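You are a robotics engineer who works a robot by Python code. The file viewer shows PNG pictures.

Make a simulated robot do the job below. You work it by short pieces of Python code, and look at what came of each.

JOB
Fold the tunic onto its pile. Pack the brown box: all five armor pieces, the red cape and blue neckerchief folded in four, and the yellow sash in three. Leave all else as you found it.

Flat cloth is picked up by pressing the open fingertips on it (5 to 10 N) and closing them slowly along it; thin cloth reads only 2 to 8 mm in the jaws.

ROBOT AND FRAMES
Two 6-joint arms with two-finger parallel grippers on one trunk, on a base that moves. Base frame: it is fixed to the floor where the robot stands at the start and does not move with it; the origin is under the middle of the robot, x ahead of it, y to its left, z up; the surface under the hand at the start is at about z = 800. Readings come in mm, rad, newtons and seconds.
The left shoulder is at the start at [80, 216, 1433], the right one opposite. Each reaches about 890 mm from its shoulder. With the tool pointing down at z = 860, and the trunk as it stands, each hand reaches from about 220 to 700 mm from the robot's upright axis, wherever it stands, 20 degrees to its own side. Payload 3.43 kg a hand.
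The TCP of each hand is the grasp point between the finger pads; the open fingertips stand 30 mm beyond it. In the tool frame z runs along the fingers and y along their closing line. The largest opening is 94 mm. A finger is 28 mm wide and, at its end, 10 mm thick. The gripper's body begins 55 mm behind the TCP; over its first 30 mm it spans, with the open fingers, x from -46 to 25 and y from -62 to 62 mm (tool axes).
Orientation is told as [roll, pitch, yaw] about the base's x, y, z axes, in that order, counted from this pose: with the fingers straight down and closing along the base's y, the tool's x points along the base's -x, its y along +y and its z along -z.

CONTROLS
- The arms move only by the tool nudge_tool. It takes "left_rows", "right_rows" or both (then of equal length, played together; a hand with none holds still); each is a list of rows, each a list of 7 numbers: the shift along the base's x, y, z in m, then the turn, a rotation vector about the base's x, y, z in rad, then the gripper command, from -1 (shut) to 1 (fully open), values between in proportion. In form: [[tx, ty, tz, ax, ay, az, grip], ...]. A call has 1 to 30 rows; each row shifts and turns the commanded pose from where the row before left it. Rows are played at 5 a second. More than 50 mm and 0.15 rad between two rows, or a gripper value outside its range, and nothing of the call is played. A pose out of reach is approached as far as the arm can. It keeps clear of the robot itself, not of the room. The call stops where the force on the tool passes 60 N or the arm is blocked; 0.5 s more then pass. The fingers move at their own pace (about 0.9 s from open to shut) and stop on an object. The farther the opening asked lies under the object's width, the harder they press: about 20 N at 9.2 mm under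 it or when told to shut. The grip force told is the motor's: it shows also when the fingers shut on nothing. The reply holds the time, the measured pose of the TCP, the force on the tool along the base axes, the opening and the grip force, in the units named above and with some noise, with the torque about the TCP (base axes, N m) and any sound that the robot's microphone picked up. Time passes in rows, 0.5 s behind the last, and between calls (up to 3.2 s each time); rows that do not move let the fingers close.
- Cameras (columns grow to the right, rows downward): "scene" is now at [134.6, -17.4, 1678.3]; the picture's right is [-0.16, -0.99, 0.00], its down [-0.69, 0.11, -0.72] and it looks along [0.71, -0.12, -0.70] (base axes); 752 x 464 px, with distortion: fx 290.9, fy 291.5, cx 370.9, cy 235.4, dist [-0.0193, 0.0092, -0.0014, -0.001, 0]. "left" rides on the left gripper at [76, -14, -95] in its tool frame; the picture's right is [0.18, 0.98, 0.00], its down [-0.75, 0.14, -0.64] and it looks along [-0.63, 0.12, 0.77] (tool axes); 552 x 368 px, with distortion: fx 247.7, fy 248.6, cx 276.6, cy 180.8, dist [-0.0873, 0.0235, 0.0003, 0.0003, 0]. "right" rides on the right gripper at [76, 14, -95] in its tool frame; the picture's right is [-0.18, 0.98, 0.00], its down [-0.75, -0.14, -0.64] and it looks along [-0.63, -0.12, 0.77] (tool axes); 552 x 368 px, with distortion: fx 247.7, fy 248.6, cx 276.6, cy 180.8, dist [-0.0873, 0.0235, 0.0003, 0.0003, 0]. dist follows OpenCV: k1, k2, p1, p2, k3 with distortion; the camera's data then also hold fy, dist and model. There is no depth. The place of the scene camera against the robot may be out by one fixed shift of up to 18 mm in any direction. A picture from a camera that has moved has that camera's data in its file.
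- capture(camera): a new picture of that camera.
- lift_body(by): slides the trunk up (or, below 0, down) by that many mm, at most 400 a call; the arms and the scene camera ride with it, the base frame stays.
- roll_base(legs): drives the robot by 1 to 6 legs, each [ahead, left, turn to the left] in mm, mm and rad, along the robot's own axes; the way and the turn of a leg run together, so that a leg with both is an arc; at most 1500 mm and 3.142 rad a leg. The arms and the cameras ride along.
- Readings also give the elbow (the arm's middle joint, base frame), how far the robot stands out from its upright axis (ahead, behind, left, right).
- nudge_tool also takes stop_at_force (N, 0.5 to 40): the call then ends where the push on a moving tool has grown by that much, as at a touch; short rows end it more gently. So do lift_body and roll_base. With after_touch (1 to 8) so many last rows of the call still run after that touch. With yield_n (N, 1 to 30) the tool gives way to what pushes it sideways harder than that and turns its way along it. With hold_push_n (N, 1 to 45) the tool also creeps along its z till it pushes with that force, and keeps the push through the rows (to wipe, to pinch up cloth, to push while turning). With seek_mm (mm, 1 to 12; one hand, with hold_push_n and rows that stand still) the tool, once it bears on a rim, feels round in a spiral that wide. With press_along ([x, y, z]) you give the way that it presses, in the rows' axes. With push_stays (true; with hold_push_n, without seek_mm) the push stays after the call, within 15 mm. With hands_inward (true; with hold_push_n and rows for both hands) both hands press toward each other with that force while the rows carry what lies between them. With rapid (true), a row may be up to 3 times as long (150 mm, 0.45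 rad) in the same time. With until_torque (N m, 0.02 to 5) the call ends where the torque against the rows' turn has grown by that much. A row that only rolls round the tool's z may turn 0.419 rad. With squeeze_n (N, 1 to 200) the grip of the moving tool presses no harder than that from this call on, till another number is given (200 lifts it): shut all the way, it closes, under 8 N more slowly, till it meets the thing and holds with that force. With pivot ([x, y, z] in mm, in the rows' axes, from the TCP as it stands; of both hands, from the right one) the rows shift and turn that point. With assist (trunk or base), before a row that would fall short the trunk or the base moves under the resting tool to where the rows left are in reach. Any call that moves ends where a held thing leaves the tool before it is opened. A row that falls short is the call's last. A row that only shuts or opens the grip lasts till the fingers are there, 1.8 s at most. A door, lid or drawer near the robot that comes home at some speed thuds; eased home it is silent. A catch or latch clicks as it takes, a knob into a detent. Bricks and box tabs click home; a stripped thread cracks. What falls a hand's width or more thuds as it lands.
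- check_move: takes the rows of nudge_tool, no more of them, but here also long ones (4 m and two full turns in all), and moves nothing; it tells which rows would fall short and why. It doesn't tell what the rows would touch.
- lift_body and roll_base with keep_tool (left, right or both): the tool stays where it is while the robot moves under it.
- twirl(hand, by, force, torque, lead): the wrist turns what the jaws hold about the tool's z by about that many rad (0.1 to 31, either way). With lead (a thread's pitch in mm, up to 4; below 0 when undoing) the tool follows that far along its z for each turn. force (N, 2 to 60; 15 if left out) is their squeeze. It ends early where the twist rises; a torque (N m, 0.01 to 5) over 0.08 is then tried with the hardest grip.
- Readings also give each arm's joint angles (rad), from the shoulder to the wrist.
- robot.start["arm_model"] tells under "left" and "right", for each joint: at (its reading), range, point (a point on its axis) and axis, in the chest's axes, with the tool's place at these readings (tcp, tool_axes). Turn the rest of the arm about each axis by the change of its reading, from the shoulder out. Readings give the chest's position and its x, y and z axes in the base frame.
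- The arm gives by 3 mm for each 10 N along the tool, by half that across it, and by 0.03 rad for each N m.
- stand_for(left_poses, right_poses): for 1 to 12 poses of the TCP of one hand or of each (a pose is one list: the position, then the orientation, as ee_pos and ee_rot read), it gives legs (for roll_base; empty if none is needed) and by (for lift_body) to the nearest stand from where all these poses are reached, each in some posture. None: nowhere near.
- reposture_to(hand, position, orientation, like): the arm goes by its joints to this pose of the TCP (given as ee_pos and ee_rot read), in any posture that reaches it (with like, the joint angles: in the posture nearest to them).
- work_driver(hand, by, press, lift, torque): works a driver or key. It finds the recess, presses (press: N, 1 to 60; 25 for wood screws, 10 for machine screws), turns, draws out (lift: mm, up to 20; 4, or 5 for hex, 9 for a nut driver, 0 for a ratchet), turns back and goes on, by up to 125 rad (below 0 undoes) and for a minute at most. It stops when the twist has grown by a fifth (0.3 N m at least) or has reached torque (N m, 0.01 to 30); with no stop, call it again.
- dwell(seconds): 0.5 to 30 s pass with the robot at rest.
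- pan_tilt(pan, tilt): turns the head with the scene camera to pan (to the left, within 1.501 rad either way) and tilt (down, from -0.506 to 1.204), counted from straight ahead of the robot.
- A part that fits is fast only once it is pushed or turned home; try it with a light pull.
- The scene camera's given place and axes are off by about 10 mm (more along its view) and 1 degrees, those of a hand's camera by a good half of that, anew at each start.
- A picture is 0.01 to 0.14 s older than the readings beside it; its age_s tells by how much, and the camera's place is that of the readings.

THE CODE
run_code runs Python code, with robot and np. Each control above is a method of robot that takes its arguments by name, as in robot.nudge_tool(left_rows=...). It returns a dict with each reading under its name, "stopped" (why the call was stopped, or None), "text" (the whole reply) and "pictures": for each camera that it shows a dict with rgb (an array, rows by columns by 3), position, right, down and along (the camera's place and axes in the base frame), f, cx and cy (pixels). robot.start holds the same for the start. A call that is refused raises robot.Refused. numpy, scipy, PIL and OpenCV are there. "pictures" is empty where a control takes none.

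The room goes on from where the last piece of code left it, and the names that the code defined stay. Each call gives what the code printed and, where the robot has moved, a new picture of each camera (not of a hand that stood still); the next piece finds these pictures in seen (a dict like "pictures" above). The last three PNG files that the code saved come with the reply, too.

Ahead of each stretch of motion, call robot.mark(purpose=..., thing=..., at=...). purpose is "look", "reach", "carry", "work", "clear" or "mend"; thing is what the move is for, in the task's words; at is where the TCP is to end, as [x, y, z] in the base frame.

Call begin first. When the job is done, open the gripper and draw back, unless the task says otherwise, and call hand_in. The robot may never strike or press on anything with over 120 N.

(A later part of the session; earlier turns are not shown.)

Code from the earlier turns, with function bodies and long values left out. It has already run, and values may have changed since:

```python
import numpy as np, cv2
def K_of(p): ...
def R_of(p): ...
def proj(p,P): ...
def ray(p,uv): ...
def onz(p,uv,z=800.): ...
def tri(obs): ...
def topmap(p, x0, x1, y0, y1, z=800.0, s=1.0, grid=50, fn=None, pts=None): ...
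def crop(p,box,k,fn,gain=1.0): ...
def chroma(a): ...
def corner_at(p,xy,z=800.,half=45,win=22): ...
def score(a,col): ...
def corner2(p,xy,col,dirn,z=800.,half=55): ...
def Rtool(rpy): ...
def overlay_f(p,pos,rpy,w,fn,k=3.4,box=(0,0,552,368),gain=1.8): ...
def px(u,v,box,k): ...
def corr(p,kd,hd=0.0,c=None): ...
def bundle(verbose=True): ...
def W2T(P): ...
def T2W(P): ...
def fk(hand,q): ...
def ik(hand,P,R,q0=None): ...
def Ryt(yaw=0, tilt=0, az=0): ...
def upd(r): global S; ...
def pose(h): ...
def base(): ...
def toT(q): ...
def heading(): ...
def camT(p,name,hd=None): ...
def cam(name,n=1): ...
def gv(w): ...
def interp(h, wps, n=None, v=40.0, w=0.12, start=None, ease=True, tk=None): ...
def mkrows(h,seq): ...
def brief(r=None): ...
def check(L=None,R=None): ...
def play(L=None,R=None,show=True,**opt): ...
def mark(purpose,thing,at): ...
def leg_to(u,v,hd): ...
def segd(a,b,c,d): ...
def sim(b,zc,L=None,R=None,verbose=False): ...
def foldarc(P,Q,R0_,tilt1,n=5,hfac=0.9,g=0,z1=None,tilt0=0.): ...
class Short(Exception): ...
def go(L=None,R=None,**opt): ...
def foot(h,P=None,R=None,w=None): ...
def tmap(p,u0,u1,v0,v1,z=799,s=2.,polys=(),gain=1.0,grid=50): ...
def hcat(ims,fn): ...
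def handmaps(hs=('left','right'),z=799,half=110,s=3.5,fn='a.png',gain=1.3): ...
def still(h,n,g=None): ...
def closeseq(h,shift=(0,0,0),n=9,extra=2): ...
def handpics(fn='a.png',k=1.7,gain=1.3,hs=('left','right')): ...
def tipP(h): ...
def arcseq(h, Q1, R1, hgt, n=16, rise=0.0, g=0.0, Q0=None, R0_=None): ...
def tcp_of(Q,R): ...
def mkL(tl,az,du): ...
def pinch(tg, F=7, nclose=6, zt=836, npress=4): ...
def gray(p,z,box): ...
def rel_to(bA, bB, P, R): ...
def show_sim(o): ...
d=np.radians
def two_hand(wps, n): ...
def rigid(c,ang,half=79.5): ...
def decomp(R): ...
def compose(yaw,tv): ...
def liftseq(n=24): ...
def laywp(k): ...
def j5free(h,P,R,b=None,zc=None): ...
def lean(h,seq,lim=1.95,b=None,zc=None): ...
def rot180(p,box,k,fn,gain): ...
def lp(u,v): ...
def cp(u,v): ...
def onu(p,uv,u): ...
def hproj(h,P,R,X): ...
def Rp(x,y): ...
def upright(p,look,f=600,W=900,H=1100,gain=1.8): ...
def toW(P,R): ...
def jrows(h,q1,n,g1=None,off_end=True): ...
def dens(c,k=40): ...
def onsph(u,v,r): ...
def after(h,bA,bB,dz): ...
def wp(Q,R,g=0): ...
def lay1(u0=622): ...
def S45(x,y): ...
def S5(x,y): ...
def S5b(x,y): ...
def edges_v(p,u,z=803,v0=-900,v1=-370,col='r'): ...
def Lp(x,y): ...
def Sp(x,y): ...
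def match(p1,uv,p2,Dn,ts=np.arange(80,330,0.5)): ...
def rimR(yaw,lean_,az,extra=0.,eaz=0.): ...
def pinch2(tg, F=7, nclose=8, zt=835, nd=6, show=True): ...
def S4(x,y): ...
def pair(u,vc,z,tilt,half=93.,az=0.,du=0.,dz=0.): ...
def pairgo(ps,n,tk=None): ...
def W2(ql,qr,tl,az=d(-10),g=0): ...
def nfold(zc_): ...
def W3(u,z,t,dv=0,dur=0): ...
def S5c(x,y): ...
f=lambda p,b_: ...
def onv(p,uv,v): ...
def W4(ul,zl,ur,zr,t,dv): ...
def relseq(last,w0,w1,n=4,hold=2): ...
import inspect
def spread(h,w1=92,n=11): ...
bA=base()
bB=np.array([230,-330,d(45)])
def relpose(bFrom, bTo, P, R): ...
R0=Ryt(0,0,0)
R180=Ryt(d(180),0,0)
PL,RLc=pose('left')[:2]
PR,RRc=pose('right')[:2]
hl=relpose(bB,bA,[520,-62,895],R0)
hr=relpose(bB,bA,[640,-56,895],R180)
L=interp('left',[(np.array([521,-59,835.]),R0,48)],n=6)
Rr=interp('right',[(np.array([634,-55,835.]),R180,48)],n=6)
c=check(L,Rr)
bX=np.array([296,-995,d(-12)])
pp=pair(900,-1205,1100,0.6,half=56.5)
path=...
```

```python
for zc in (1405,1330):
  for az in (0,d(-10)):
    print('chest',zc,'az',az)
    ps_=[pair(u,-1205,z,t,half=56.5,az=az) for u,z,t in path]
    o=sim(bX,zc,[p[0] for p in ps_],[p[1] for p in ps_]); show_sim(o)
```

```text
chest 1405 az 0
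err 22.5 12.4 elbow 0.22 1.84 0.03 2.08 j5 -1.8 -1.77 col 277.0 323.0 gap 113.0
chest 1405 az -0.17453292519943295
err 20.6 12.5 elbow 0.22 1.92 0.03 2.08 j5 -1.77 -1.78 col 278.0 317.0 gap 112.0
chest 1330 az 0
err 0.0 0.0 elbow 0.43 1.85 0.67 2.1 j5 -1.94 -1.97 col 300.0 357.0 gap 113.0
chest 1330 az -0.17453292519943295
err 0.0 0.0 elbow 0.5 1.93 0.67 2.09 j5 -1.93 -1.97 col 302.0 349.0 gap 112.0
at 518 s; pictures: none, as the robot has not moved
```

```python
am=robot.start['arm_model']['left']
try:
    print([j['range'] for j in am['joints']])
except Exception as e: print(am.keys() if hasattr(am,'keys') else am)
path=[(895,1190,0.9),(895,1105,0.7),(925,1072,0.65),(985,1030,0.6),(1075,945,0.6),(1030,900,0.4),(972,836,0.15),(945,838,0.15)]
for zc in (1370,1350):
    ps_=[pair(u,-1205,z,t,half=56.5,az=0) for u,z,t in path]
    for p,q in zip(ps_,path):
        o=sim(bX,zc,[ps_[0][0],p[0]],[ps_[0][1],p[1]]); print(zc,q,end=' '); show_sim(o)
hl=relpose(bX,base(),*ps_[0][0][:2]); hr=relpose(bX,base(),*ps_[0][1][:2]); print(hl[0],hr[0],hl[1][:,2])
```

```text
dict_keys(['at', 'range', 'point', 'axis', 'slides', 'tcp', 'tool_axes'])
1370 (895, 1190, 0.9) err 0.0 0.0 elbow 1.89 1.89 2.15 2.15 j5 -1.78 -1.75 col 280.0 345.0 gap 113.0
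1370 (895, 1105, 0.7) err 0.0 0.0 elbow 1.78 1.89 2.0 2.15 j5 -1.79 -1.75 col 280.0 331.0 gap 113.0
1370 (925, 1072, 0.65) err 0.0 0.0 elbow 1.64 1.89 1.83 2.15 j5 -1.78 -1.75 col 280.0 338.0 gap 113.0
1370 (985, 1030, 0.6) err 0.0 0.0 elbow 1.34 1.89 1.49 2.15 j5 -1.78 -1.75 col 280.0 345.0 gap 113.0
1370 (1075, 945, 0.6) err 0.0 0.0 elbow 0.55 1.89 0.72 2.15 j5 -1.78 -1.75 col 280.0 345.0 gap 113.0
1370 (1030, 900, 0.4) err 0.0 0.0 elbow 0.45 1.89 0.68 2.15 j5 -1.78 -1.75 col 280.0 345.0 gap 113.0
1370 (972, 836, 0.15) err 9.7 0.0 elbow 0.22 1.89 0.3 2.15 j5 -1.78 -1.75 col 280.0 345.0 gap 113.0
1370 (945, 838, 0.15) err 0.0 0.0 elbow 0.53 1.89 0.77 2.15 j5 -1.78 -1.75 col 280.0 345.0 gap 113.0
1350 (895, 1190, 0.9) err 0.0 0.0 elbow 1.89 1.89 2.15 2.15 j5 -1.81 -1.81 col 287.0 356.0 gap 113.0
1350 (895, 1105, 0.7) err 0.0 0.0 elbow 1.79 1.89 2.02 2.15 j5 -1.83 -1.81 col 286.0 340.0 gap 113.0
1350 (925, 1072, 0.65) err 0.0 0.0 elbow 1.65 1.89 1.85 2.15 j5 -1.81 -1.81 col 287.0 346.0 gap 113.0
1350 (985, 1030, 0.6) err 0.0 0.0 elbow 1.37 1.89 1.52 2.15 j5 -1.81 -1.81 col 287.0 356.0 gap 113.0
1350 (1075, 945, 0.6) err 0.0 0.0 elbow 0.65 1.89 0.8 2.15 j5 -1.81 -1.81 col 287.0 356.0 gap 113.0
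1350 (1030, 900, 0.4) err 0.0 0.0 elbow 0.59 1.89 0.77 2.15 j5 -1.81 -1.81 col 287.0 356.0 gap 113.0
1350 (972, 836, 0.15) err 3.1 0.0 elbow 0.22 1.89 0.55 2.15 j5 -1.81 -1.81 col 287.0 356.0 gap 113.0
1350 (945, 838, 0.15) err 0.0 0.0 elbow 0.66 1.89 0.86 2.15 j5 -1.81 -1.81 col 287.0 356.0 gap 113.0
[ 680.5694379    66.09837549 1203.6754193 ] [ 774.44329604    3.19608015 1203.6754193 ] [ 0.43604478  0.65074265 -0.62160997]
at 518 s; pictures: none, as the robot has not moved
```

```python
def lift1(h):
    P,R=pose(h)[:2]
    pre=[(P+[0,0,z],R,0) for z in (2,4,7)]
    return pre+interp(h,[(P+[0,22,100],R,0)],n=8,start=pre[-1])
try:
    L=lift1('left'); Rr=lift1('right')
except Exception as e:
    print('err',e)
print([np.round(x[0]) for x in L][:6])
c=check(L,Rr); print(c)
if c.startswith('every'):
    mark('carry','blue neckerchief',Rr[-1][0]); go(L,Rr)
    handpics('a.png',k=1.7,gain=1.3)
```

```text
[array([522., -40., 834.]), array([522., -40., 836.]), array([522., -40., 839.]), array([522., -38., 845.]), array([522., -35., 859.]), array([522., -32., 872.])]
every row is in reach
t=520.9 stopped=None base=[229.106, -331.759, 0.771] chest z=1405.4
 left: P=[521.2, -16.5, 925.9] z=[0.0, -0.0, -1.0] y=[0.0, 1.0, 0.0] F=[-1.0, -0.1, -0.7] w=10.2 gf=19.8 q=[-0.508, 0.14, 0.0, 1.798, 0.0, -1.936, -0.264]
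 right: P=[634.3, -12.2, 926.2] z=[0.0, 0.0, -1.0] y=[-0.0, -1.0, -0.0] F=[0.3, 1.3, 0.6] w=3.4 gf=20.4 q=[-0.361, 0.311, 0.0, 1.564, -0.002, -1.871, -2.011]
 left joints allow a turn about the tool's z of: [2.618, -2.793] | right joints allow a turn about the tool's z of: [2.618, -0.873]
at 521 s; pictures: scene, right, left, a.png
```

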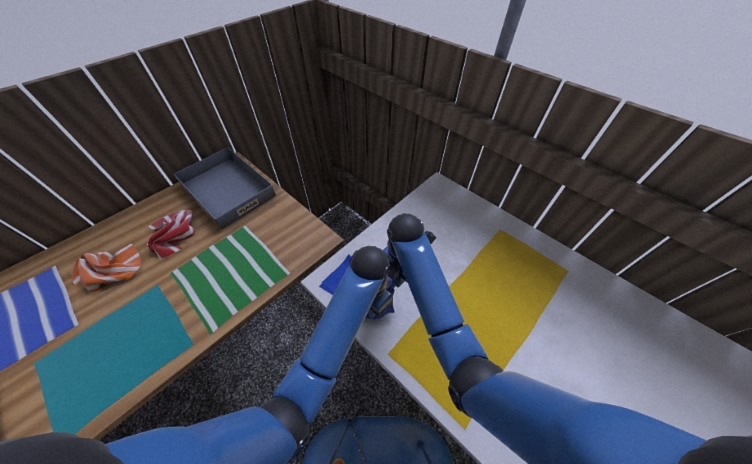

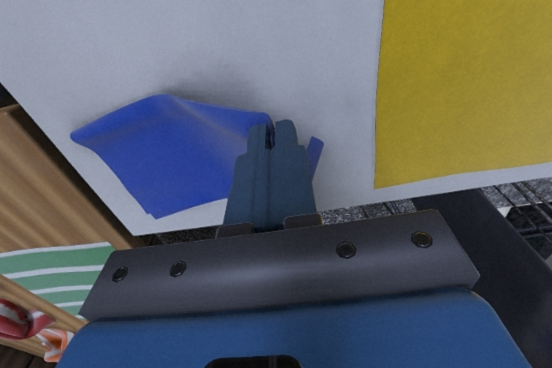

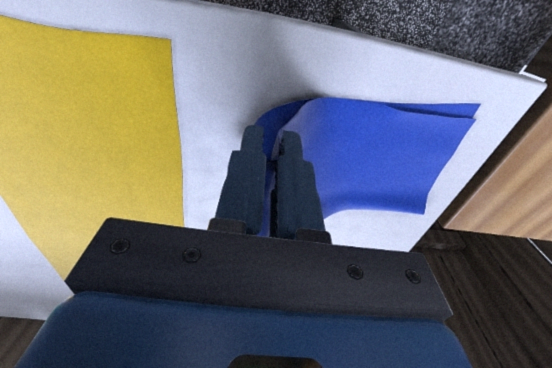

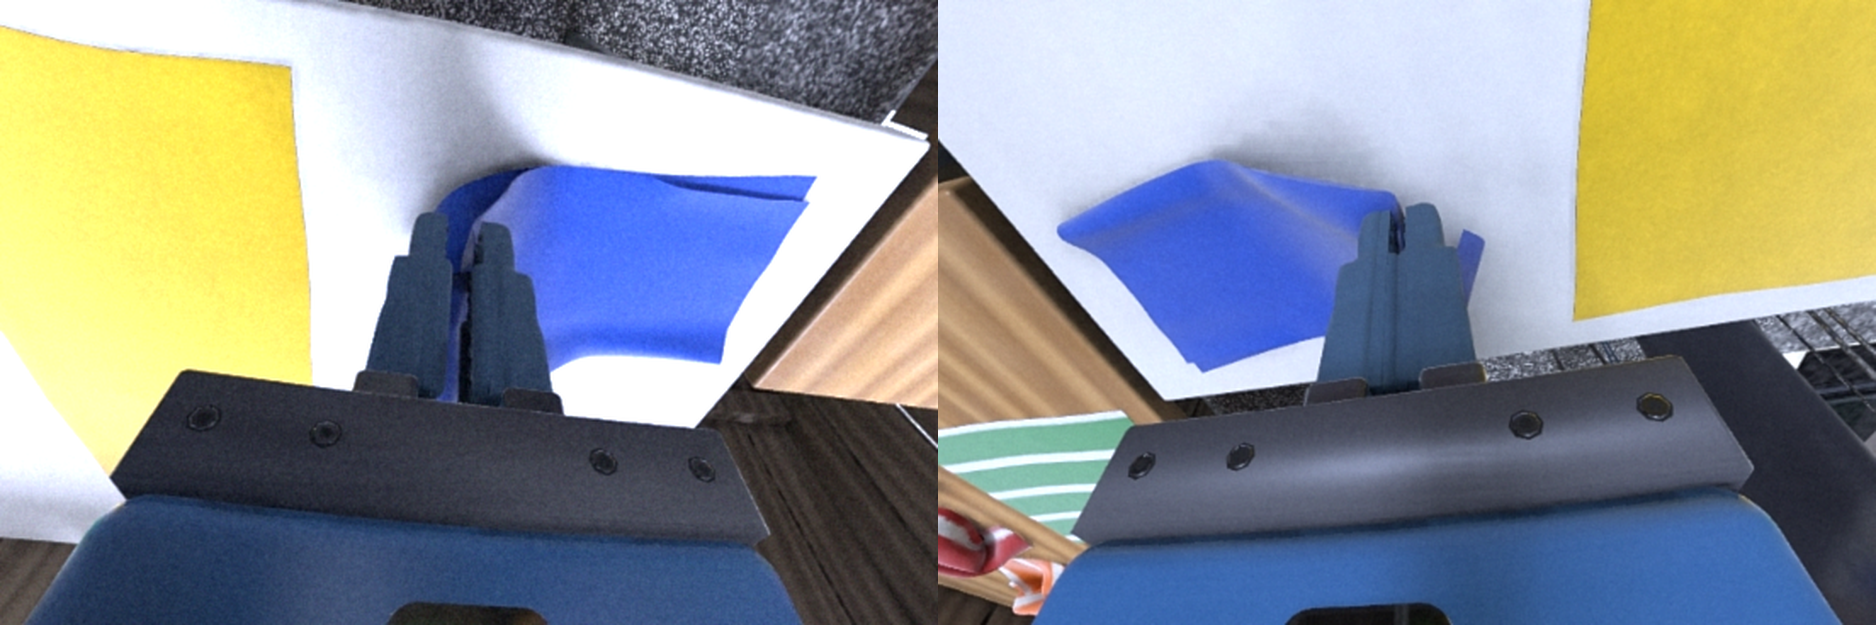

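```python
ps=cam('scene',4); pl=cam('left',4); pr=cam('right',4)
crop(pl,(210,70,370,250),6,'a.png',1.5)
crop(pr,(190,80,350,250),6,'b.png',1.6)
crop(ps,(310,240,430,340),8,'c.png',2.0)
```

```text
at 522 s; pictures: a.png, b.png, c.png
```

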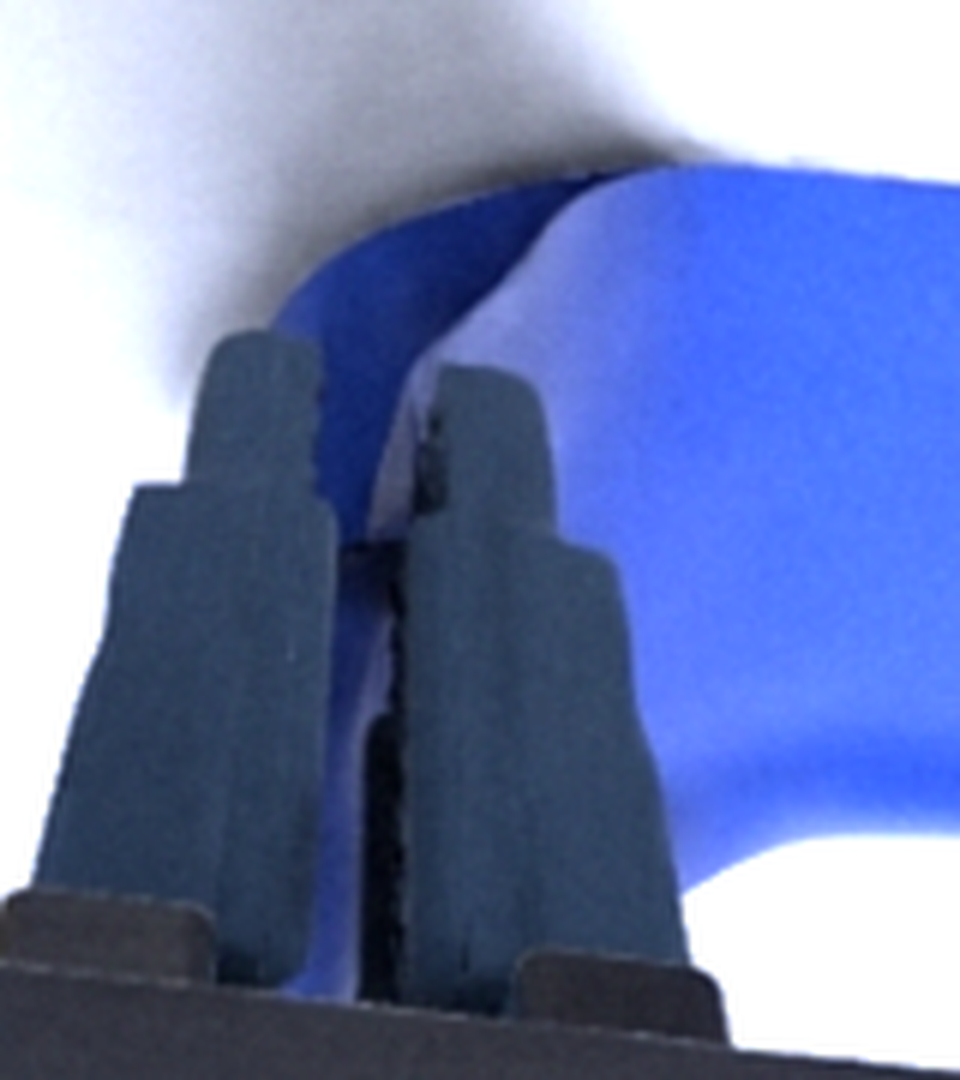

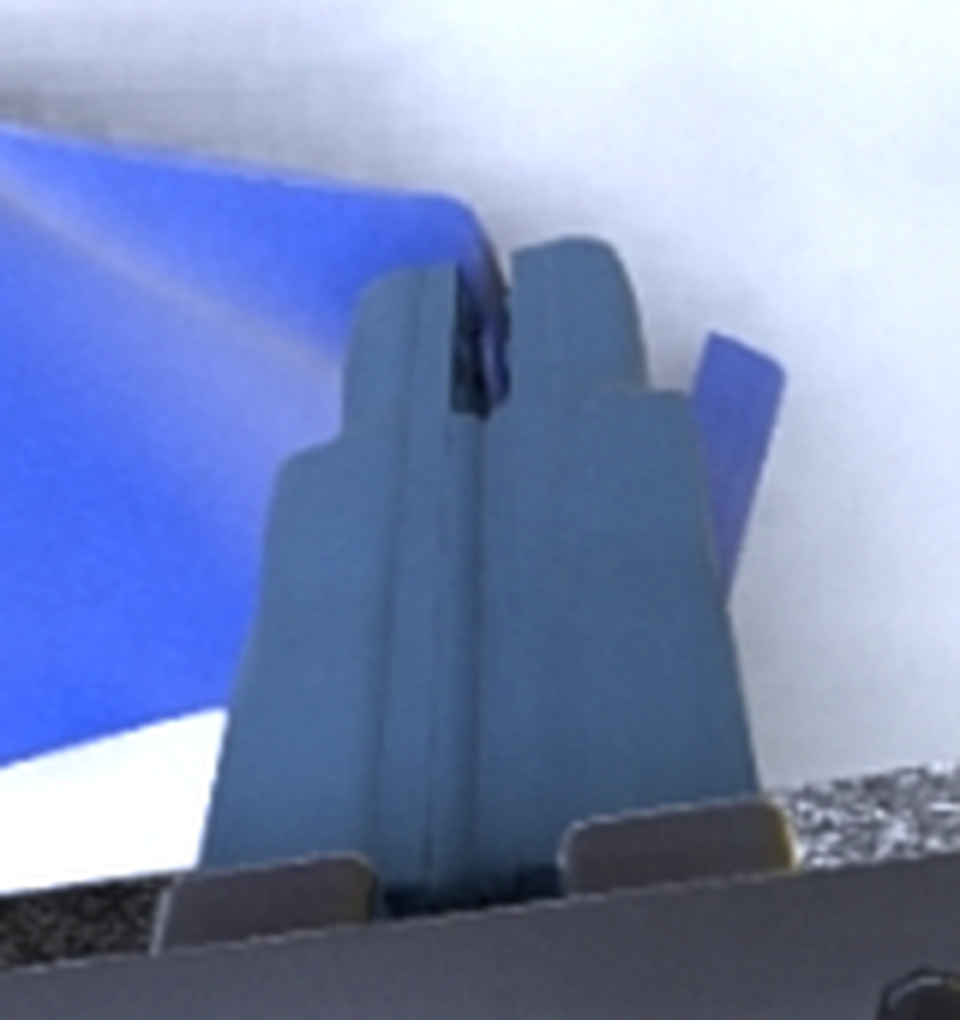

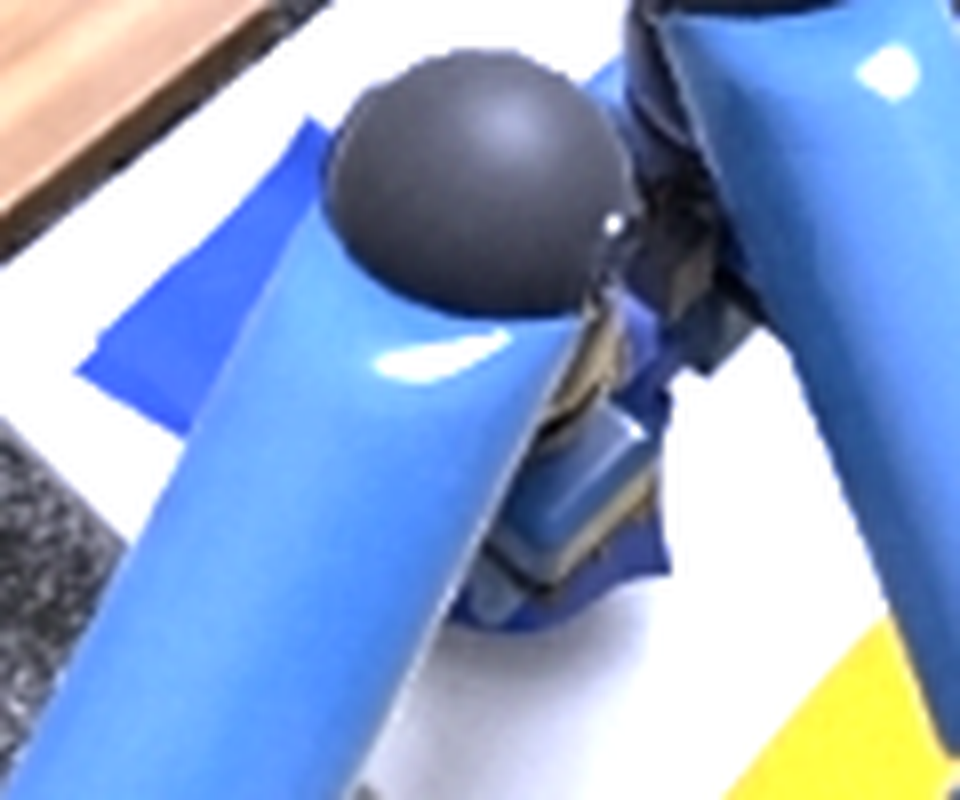

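```python
print(tri([(pr,(320.5,141.3)),(ps,(393.75,311.75))]))
print('left end near',onz(pl,(481,103),801),'top',onz(pl,(475,119),804),'fold',onz(pl,(425,213),806), onz(pr,(72,136),806),onz(pr,(156,218),801))
im1=tmap(pl,460,690,-110,230,z=802,s=3,gain=1.2,grid=25)
im2=tmap(pr,460,690,-110,230,z=802,s=3,gain=1.2,grid=25)
hcat([im1,im2],'a.png')
```

```text
(array([582.17008011, -48.1953226 , 815.1277066 ]), [array([ 2.3, -1.2]), array([-0.8, -0.4])])
left end near [[491.80282954 182.82615596 801.        ]] top [[506.9130256 185.1499876 804.       ]] fold [[637.24426217 206.70119109 806.        ]] [[633.65103498 202.0988938  806.        ]] [[496.87402259 180.57126231 801.        ]]
at 522 s; pictures: none, as the robot has not moved
```

```python
im1=tmap(pl,460,690,-110,230,z=802,s=2.7,gain=1.2,grid=25)
im2=tmap(pr,460,690,-110,230,z=802,s=2.7,gain=1.2,grid=25)
hcat([im1,im2],'d.png')
im3=tmap(ps,460,690,-110,230,z=802,s=3,gain=1.6,grid=25); im3.save('e.png')
for z in (801,815,830,850,870): print(z,onz(pr,(320.5,141.3),z),onz(pr,(308.7,135.5),z),onz(ps,(393.75,311.75),z),onz(ps,(394,288),z))
```

```text
801 [[572.39083773 -47.17593104 801.        ]] [[581.43232411 -35.98084239 801.        ]] [[587.67461267 -47.32407814 801.        ]] [[645.91568617   3.31982614 801.        ]]
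815 [[581.16798128 -45.93007433 815.        ]] [[589.635011   -35.44627285 815.        ]] [[582.87600591 -50.52789081 815.        ]] [[ 6.40123290e+02 -7.48142793e-01  8.15000000e+02]]
830 [[590.57206366 -44.59522785 830.        ]] [[598.42360409 -34.87351977 830.        ]] [[577.73464152 -53.96054725 830.        ]] [[633.91715073  -5.10668094 830.        ]]
850 [[603.11084017 -42.81543254 850.        ]] [[610.14172822 -34.109849   850.        ]] [[570.879489  -58.5374225 850.       ]] [[625.6422987  -10.91806513 850.        ]]
870 [[615.64961667 -41.03563723 870.        ]] [[621.85985234 -33.34617822 870.        ]] [[564.02433649 -63.11429775 870.        ]] [[617.36744667 -16.72944932 870.        ]]
at 522 s; pictures: d.png, e.png
```

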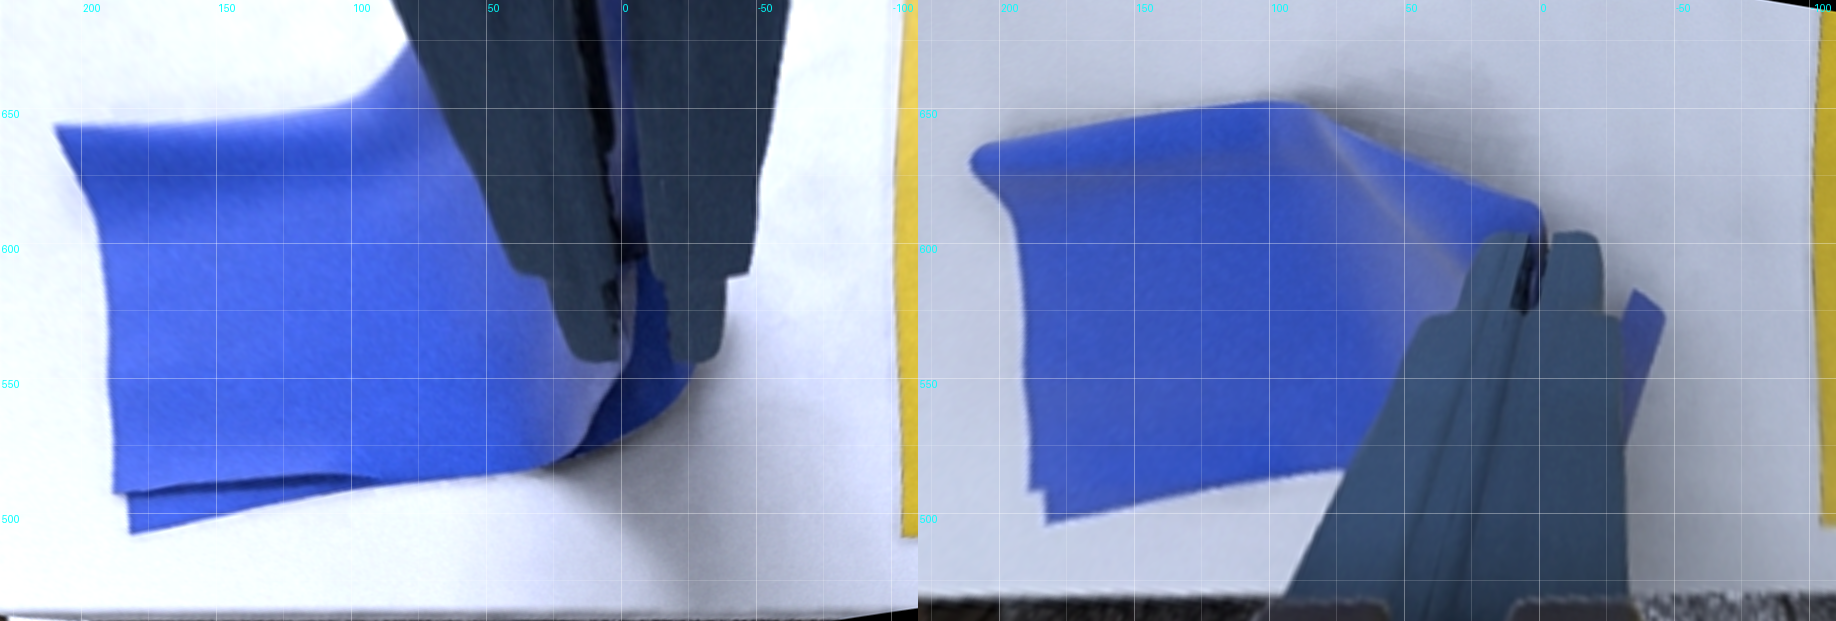

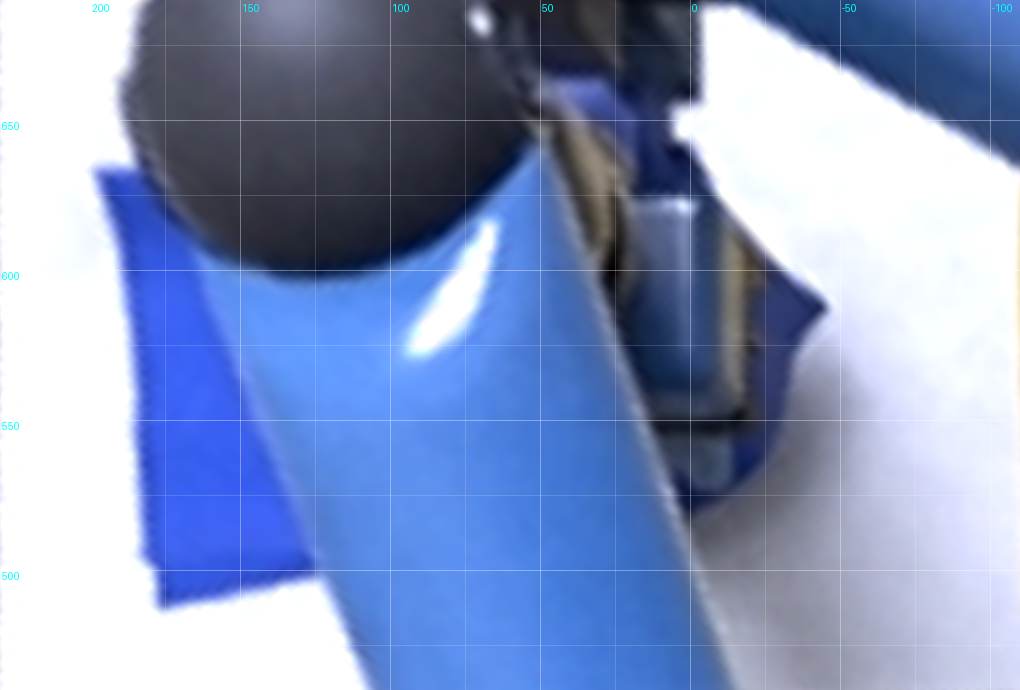

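```python
L=interp('left',[(np.array([521,-14,880.]),R0,0),(np.array([521,-22,848.]),R0,0),(np.array([521,-32,841.]),R0,0)],n=11)
Rr=interp('right',[(np.array([634,-9,880.]),R180,0),(np.array([634,-17,846.]),R180,0),(np.array([634,-27,837.]),R180,0)],n=11)
c=check(L,Rr); print(c)
if c.startswith('every'):
    mark('mend','blue neckerchief',Rr[-1][0]); go(L,Rr)
    handmaps(('left','right'),z=802,half=110,s=4,fn='a.png',gain=1.3)
```

```text
every row is in reach
t=524.5 stopped=None base=[229.206, -331.753, 0.771] chest z=1405.4
 left: P=[521.2, -32.2, 841.3] z=[0.0, -0.0, -1.0] y=[0.0, 1.0, 0.0] F=[-0.7, 0.8, -0.3] w=10.2 gf=19.8 q=[-0.546, 0.101, 0.0, 1.58, 0.0, -1.677, -0.223]
 right: P=[634.2, -26.7, 836.7] z=[-0.01, -0.0, -1.0] y=[-0.0, -1.0, 0.0] F=[-0.2, 1.5, 0.0] w=3.4 gf=20.1 q=[-0.346, 0.264, 0.0, 1.351, 0.002, -1.62, -2.026]
 left joints allow a turn about the tool's z of: [2.793, -2.618] | right joints allow a turn about the tool's z of: [4.887, -0.873]
at 525 s; pictures: scene, right, left, a.png
```

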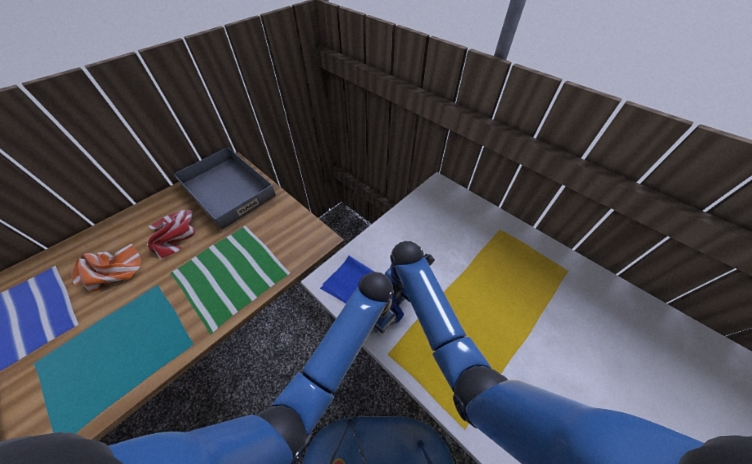

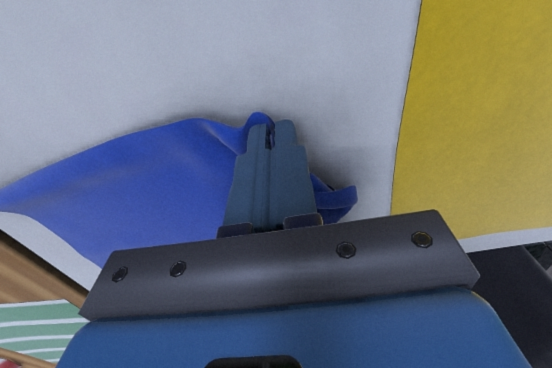

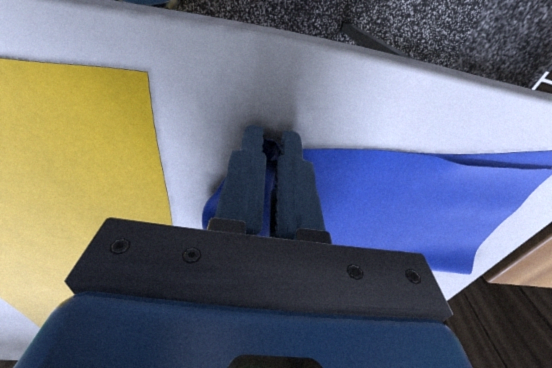

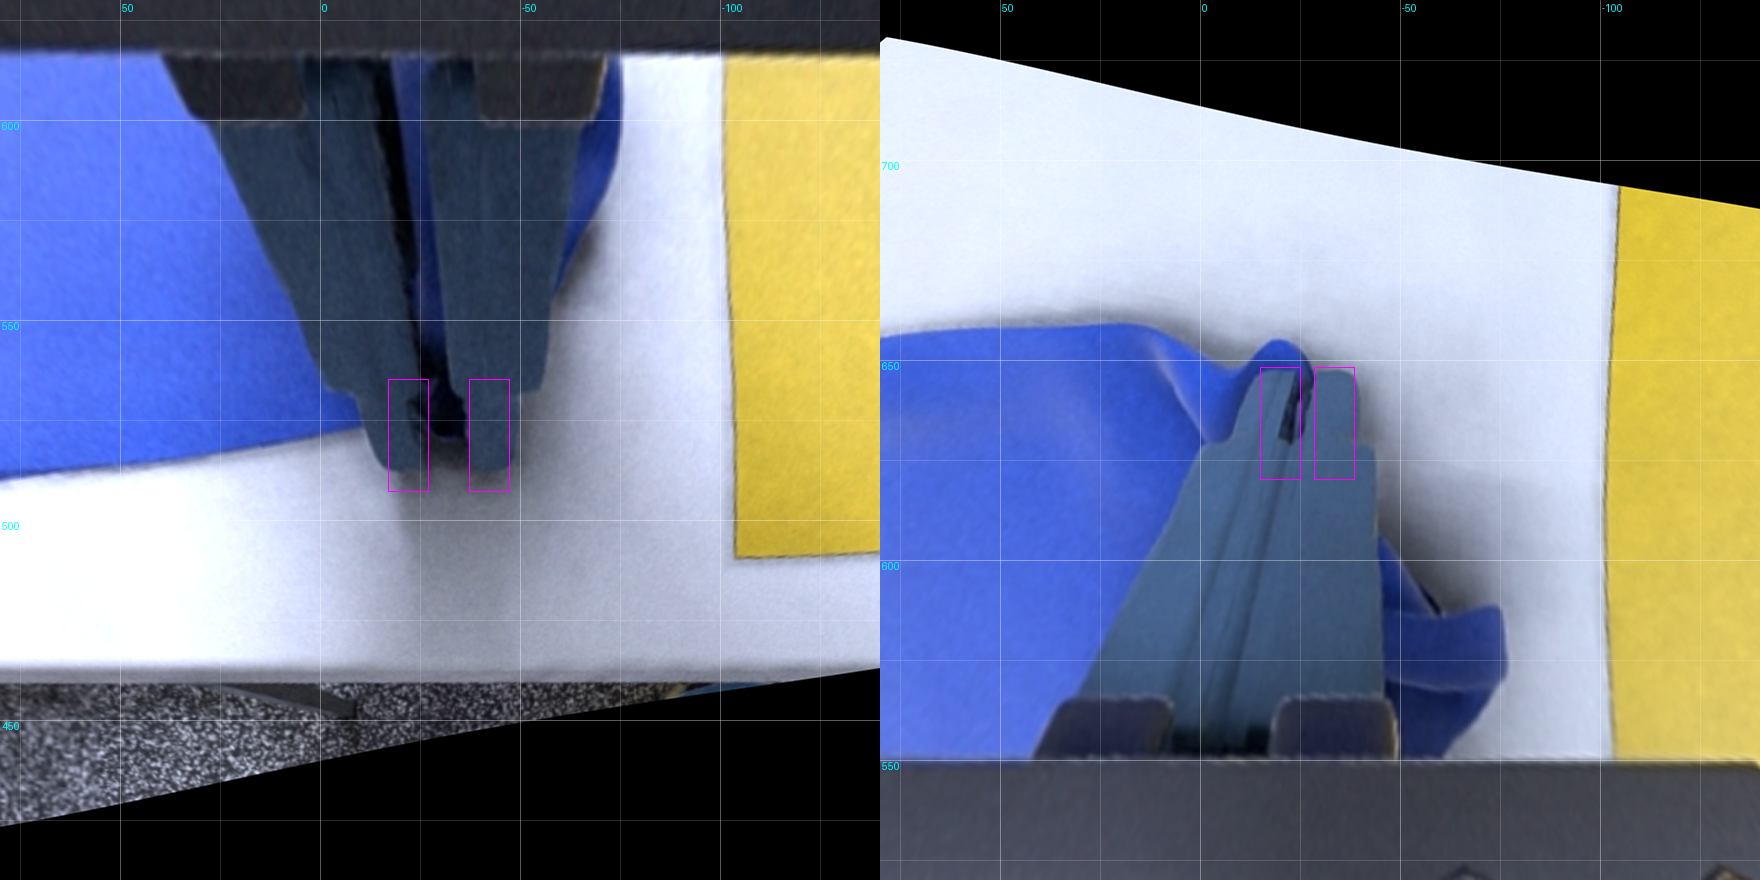

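```python
ps=cam('scene',4); pl=cam('left',4); pr=cam('right',4)
crop(pl,(180,110,340,250),6,'a.png',1.8)
crop(pr,(220,90,390,250),6,'b.png',2.0)
crop(ps,(350,260,430,350),11,'c.png',2.2)
```

```text
at 525 s; pictures: a.png, b.png, c.png
```

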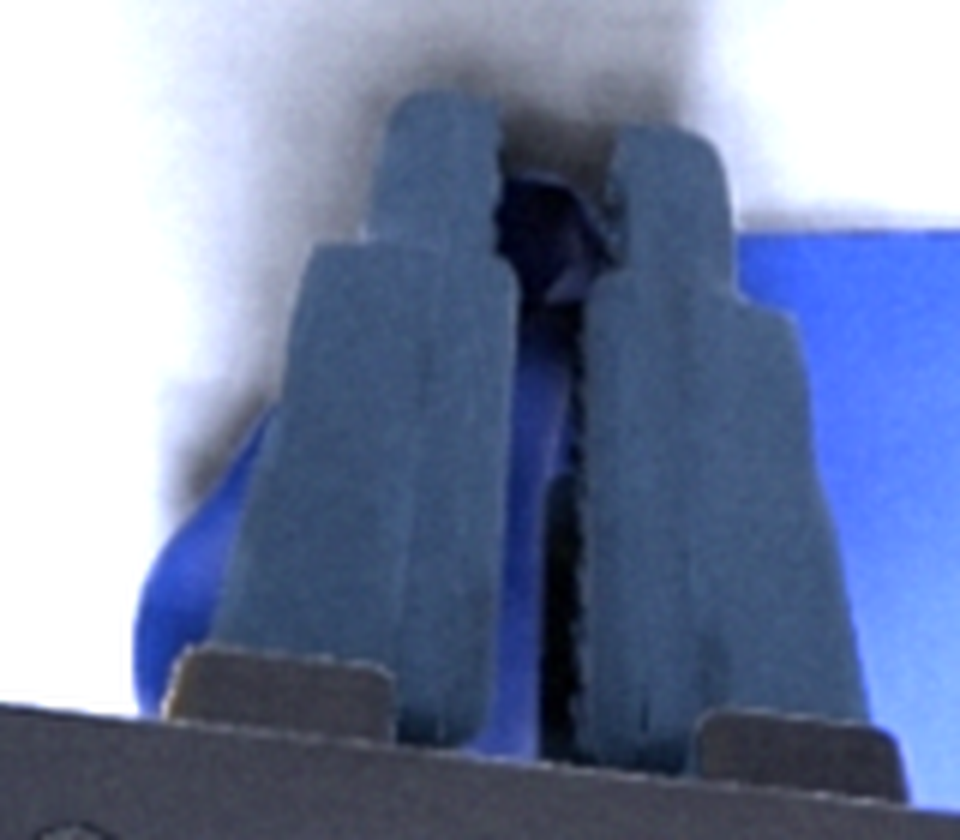

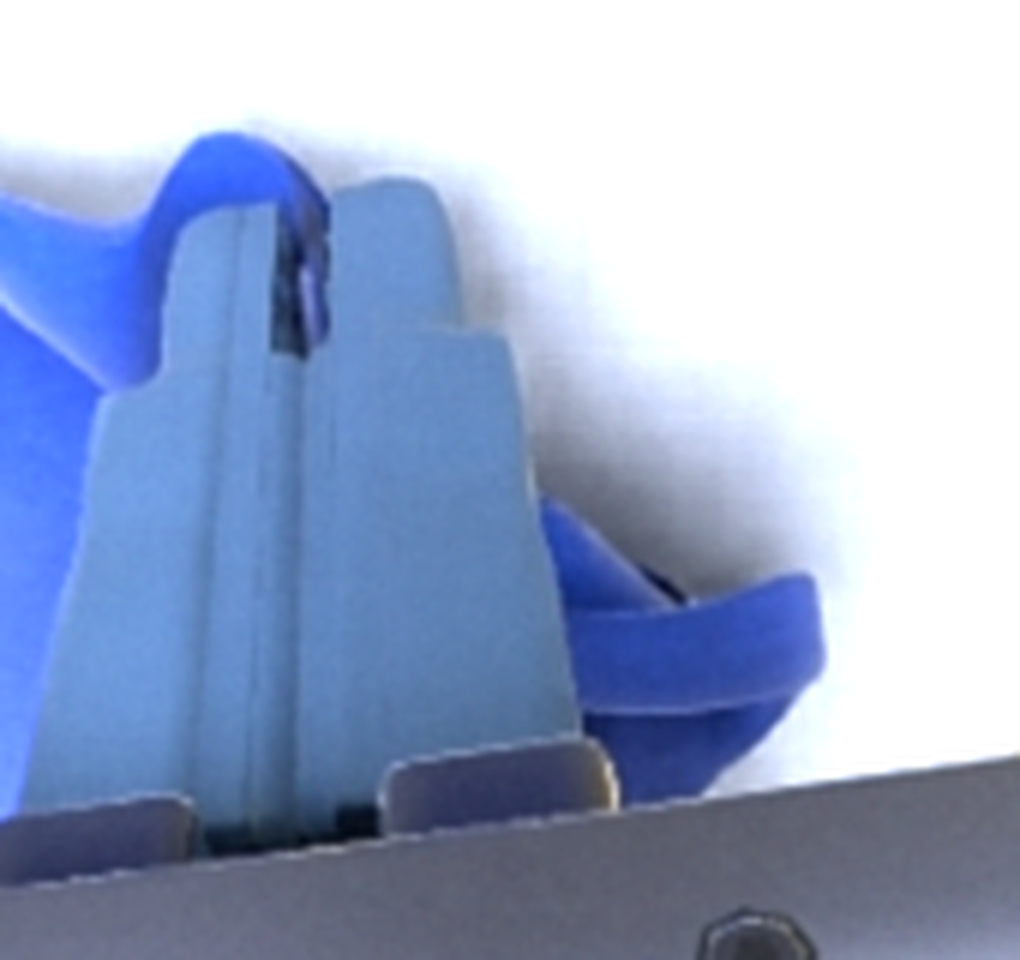

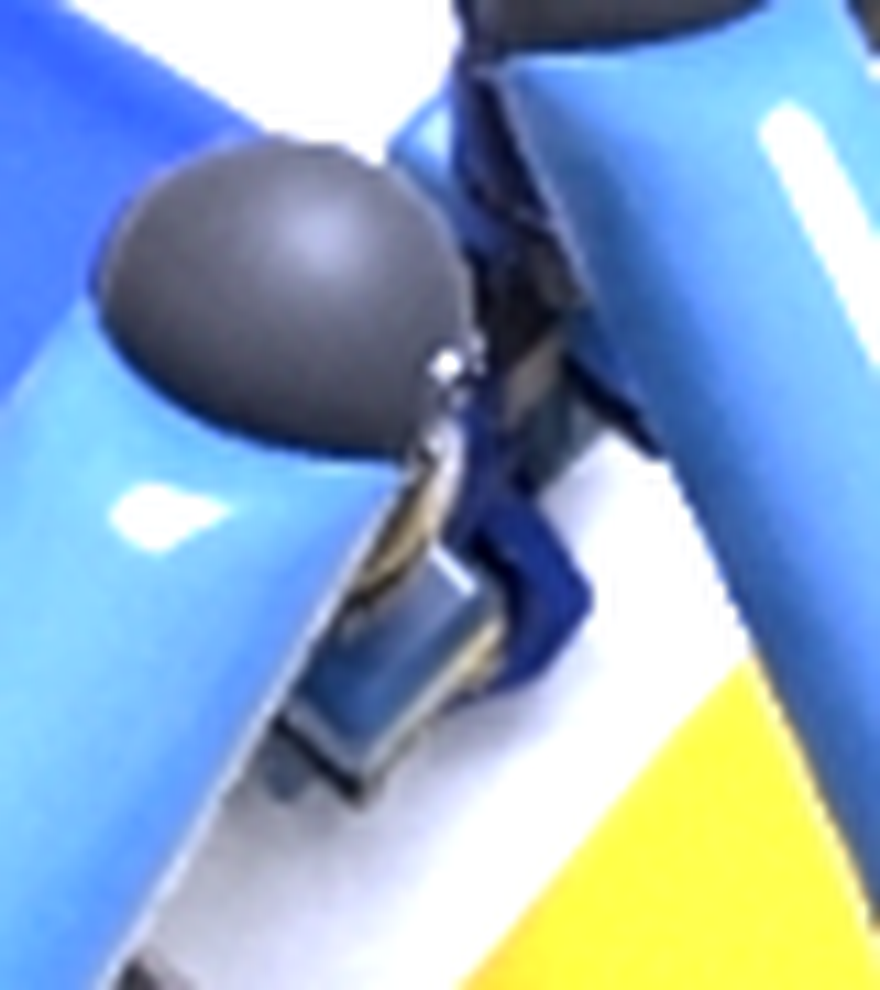

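```python
im1=tmap(pl,460,690,-110,240,z=803,s=2.6,gain=1.2,grid=25)
im3=tmap(ps,460,690,-110,240,z=803,s=2.6,gain=1.6,grid=25)
hcat([im1,im3],'d.png')
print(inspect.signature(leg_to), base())
```

```text
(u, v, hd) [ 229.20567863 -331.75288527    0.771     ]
at 525 s; pictures: d.png
```

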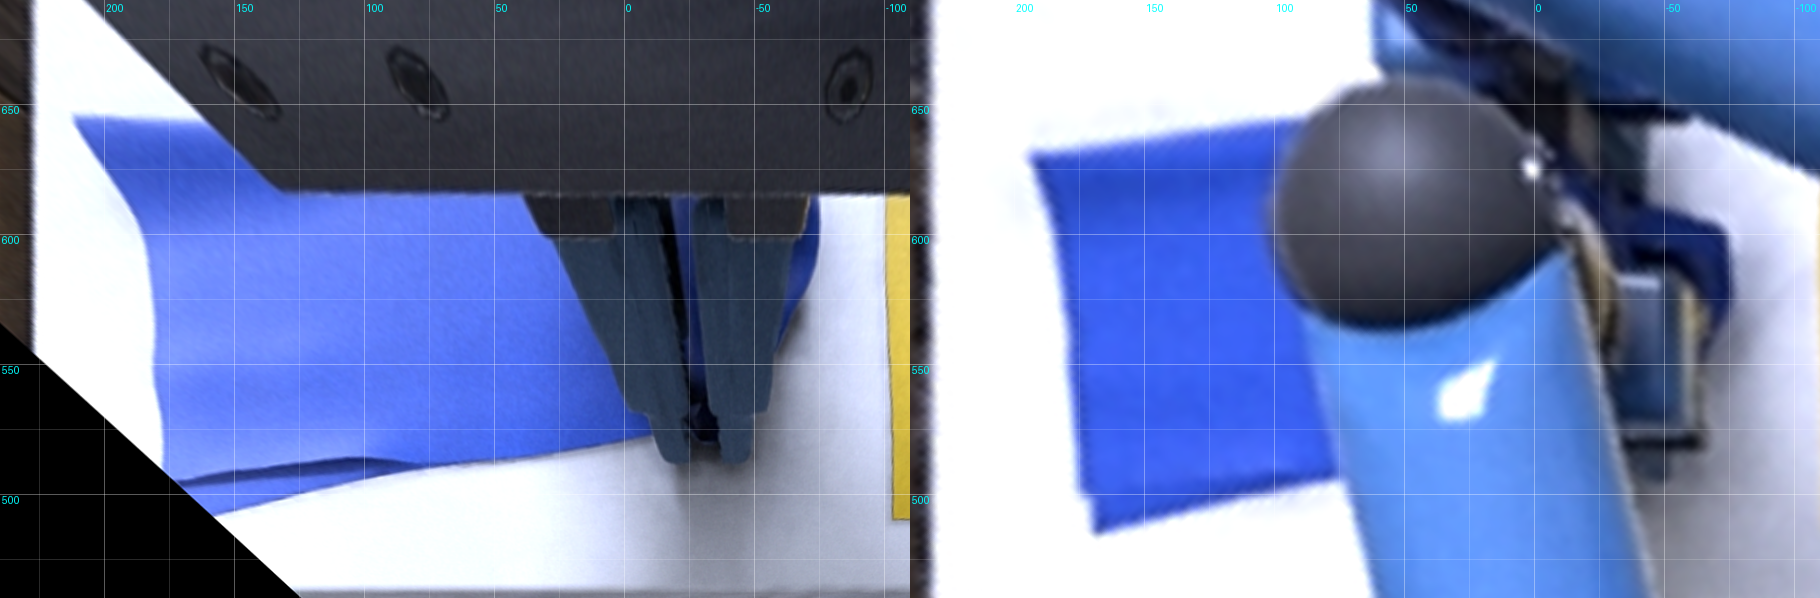

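```python
L=interp('left',[(np.array([521,-24,901.]),R0,0)],n=6)
Rr=interp('right',[(np.array([634,-17,901.]),R180,0)],n=6)
b0=base(); bC=np.array([b0[0]-6,b0[1]+125,b0[2]])
RLf=Ryt(d(5),0,0); RRf=Ryt(d(185),0,0)
o=sim(bC,1405,[(np.array([515,101,901.]),R0,0),(np.array([511,141,838.]),RLf,0),(np.array([506,195,836.]),RLf,0)],[(np.array([628,108,901.]),R180,0),(np.array([623.5,150,838.]),RRf,0),(np.array([618,205,836.]),RRf,0)]); show_sim(o)
c=check(L,Rr); print(c)
if c.startswith('every'):
    mark('work','blue neckerchief',[623.5,150,846]); go(L,Rr,show=False)
    upd(robot.roll_base(legs=[leg_to(*bC)])); brief()
    handpics('a.png',k=1.7,gain=1.3)
```

```text
err 0.0 0.0 elbow 1.46 1.74 0.82 1.51 j5 -1.87 -1.81 col 231.0 270.0 gap 99.0
every row is in reach
t=528.0 stopped=None base=[224.581, -206.405, 0.769] chest z=1405.4
 left: P=[513.5, 102.3, 900.5] z=[0.0, -0.0, -1.0] y=[0.0, 1.0, -0.0] F=[-0.6, 0.7, -1.4] w=10.2 gf=19.2 q=[-0.525, 0.119, 0.0, 1.744, 0.0, -1.861, -0.246]
 right: P=[626.7, 108.4, 900.4] z=[0.0, -0.0, -1.0] y=[-0.0, -1.0, 0.0] F=[1.9, 2.0, -1.1] w=3.4 gf=20.3 q=[-0.358, 0.288, 0.0, 1.518, -0.003, -1.803, -2.014]
at 528 s; pictures: scene, right, left, a.png
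```

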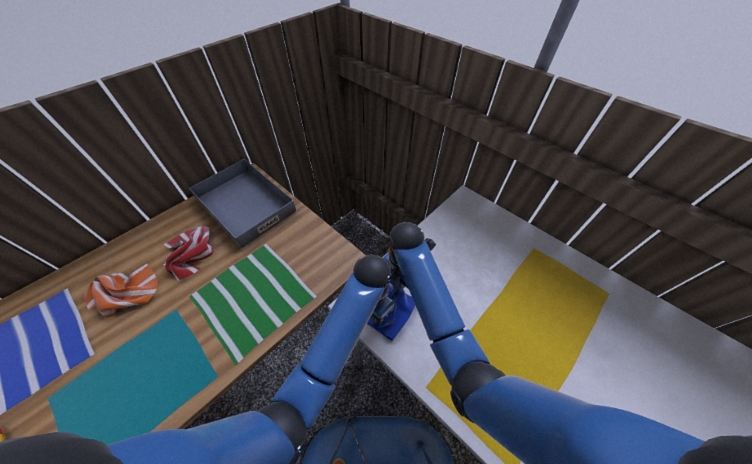

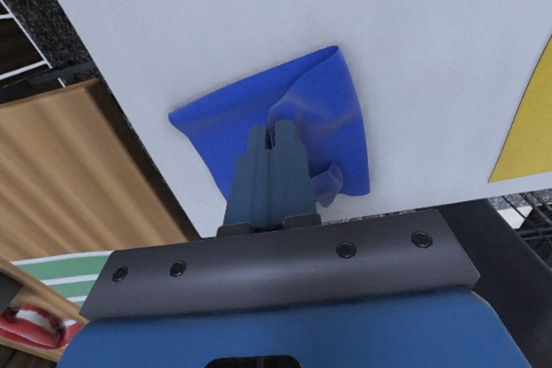

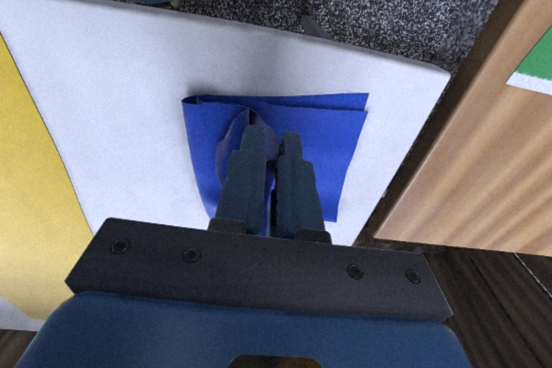

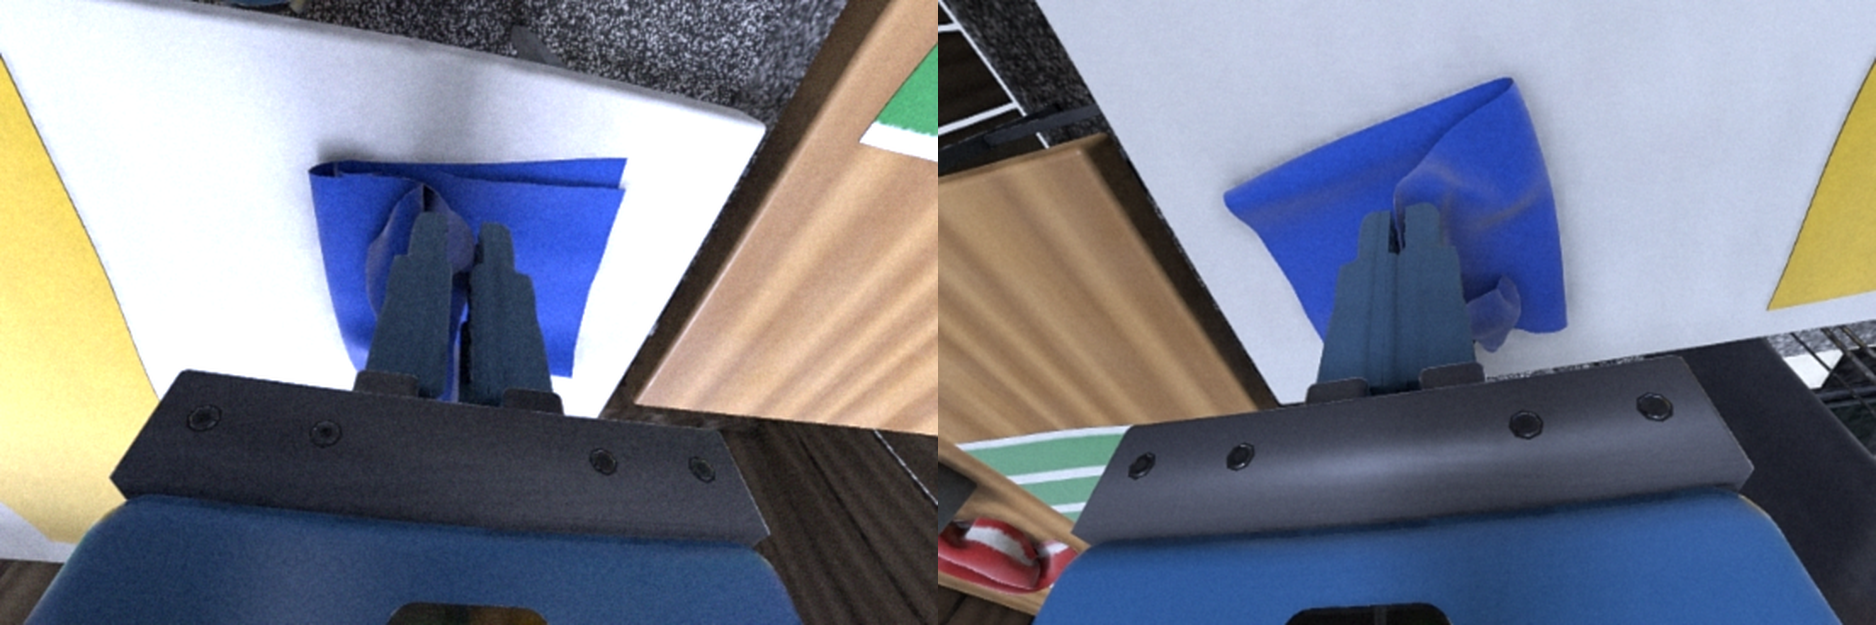

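```python
ps=cam('scene',3); pl=cam('left',4); pr=cam('right',4)
im1=tmap(pl,460,690,0,240,z=803,s=3.6,gain=1.3,grid=25)
im2=tmap(pr,460,690,0,240,z=803,s=3.6,gain=1.4,grid=25)
hcat([im1,im2],'a.png')
crop(pl,(170,80,380,240),5,'b.png',1.7)
crop(pr,(230,30,390,230),5,'c.png',1.7)
```

```text
at 528 s; pictures: a.png, b.png, c.png
```

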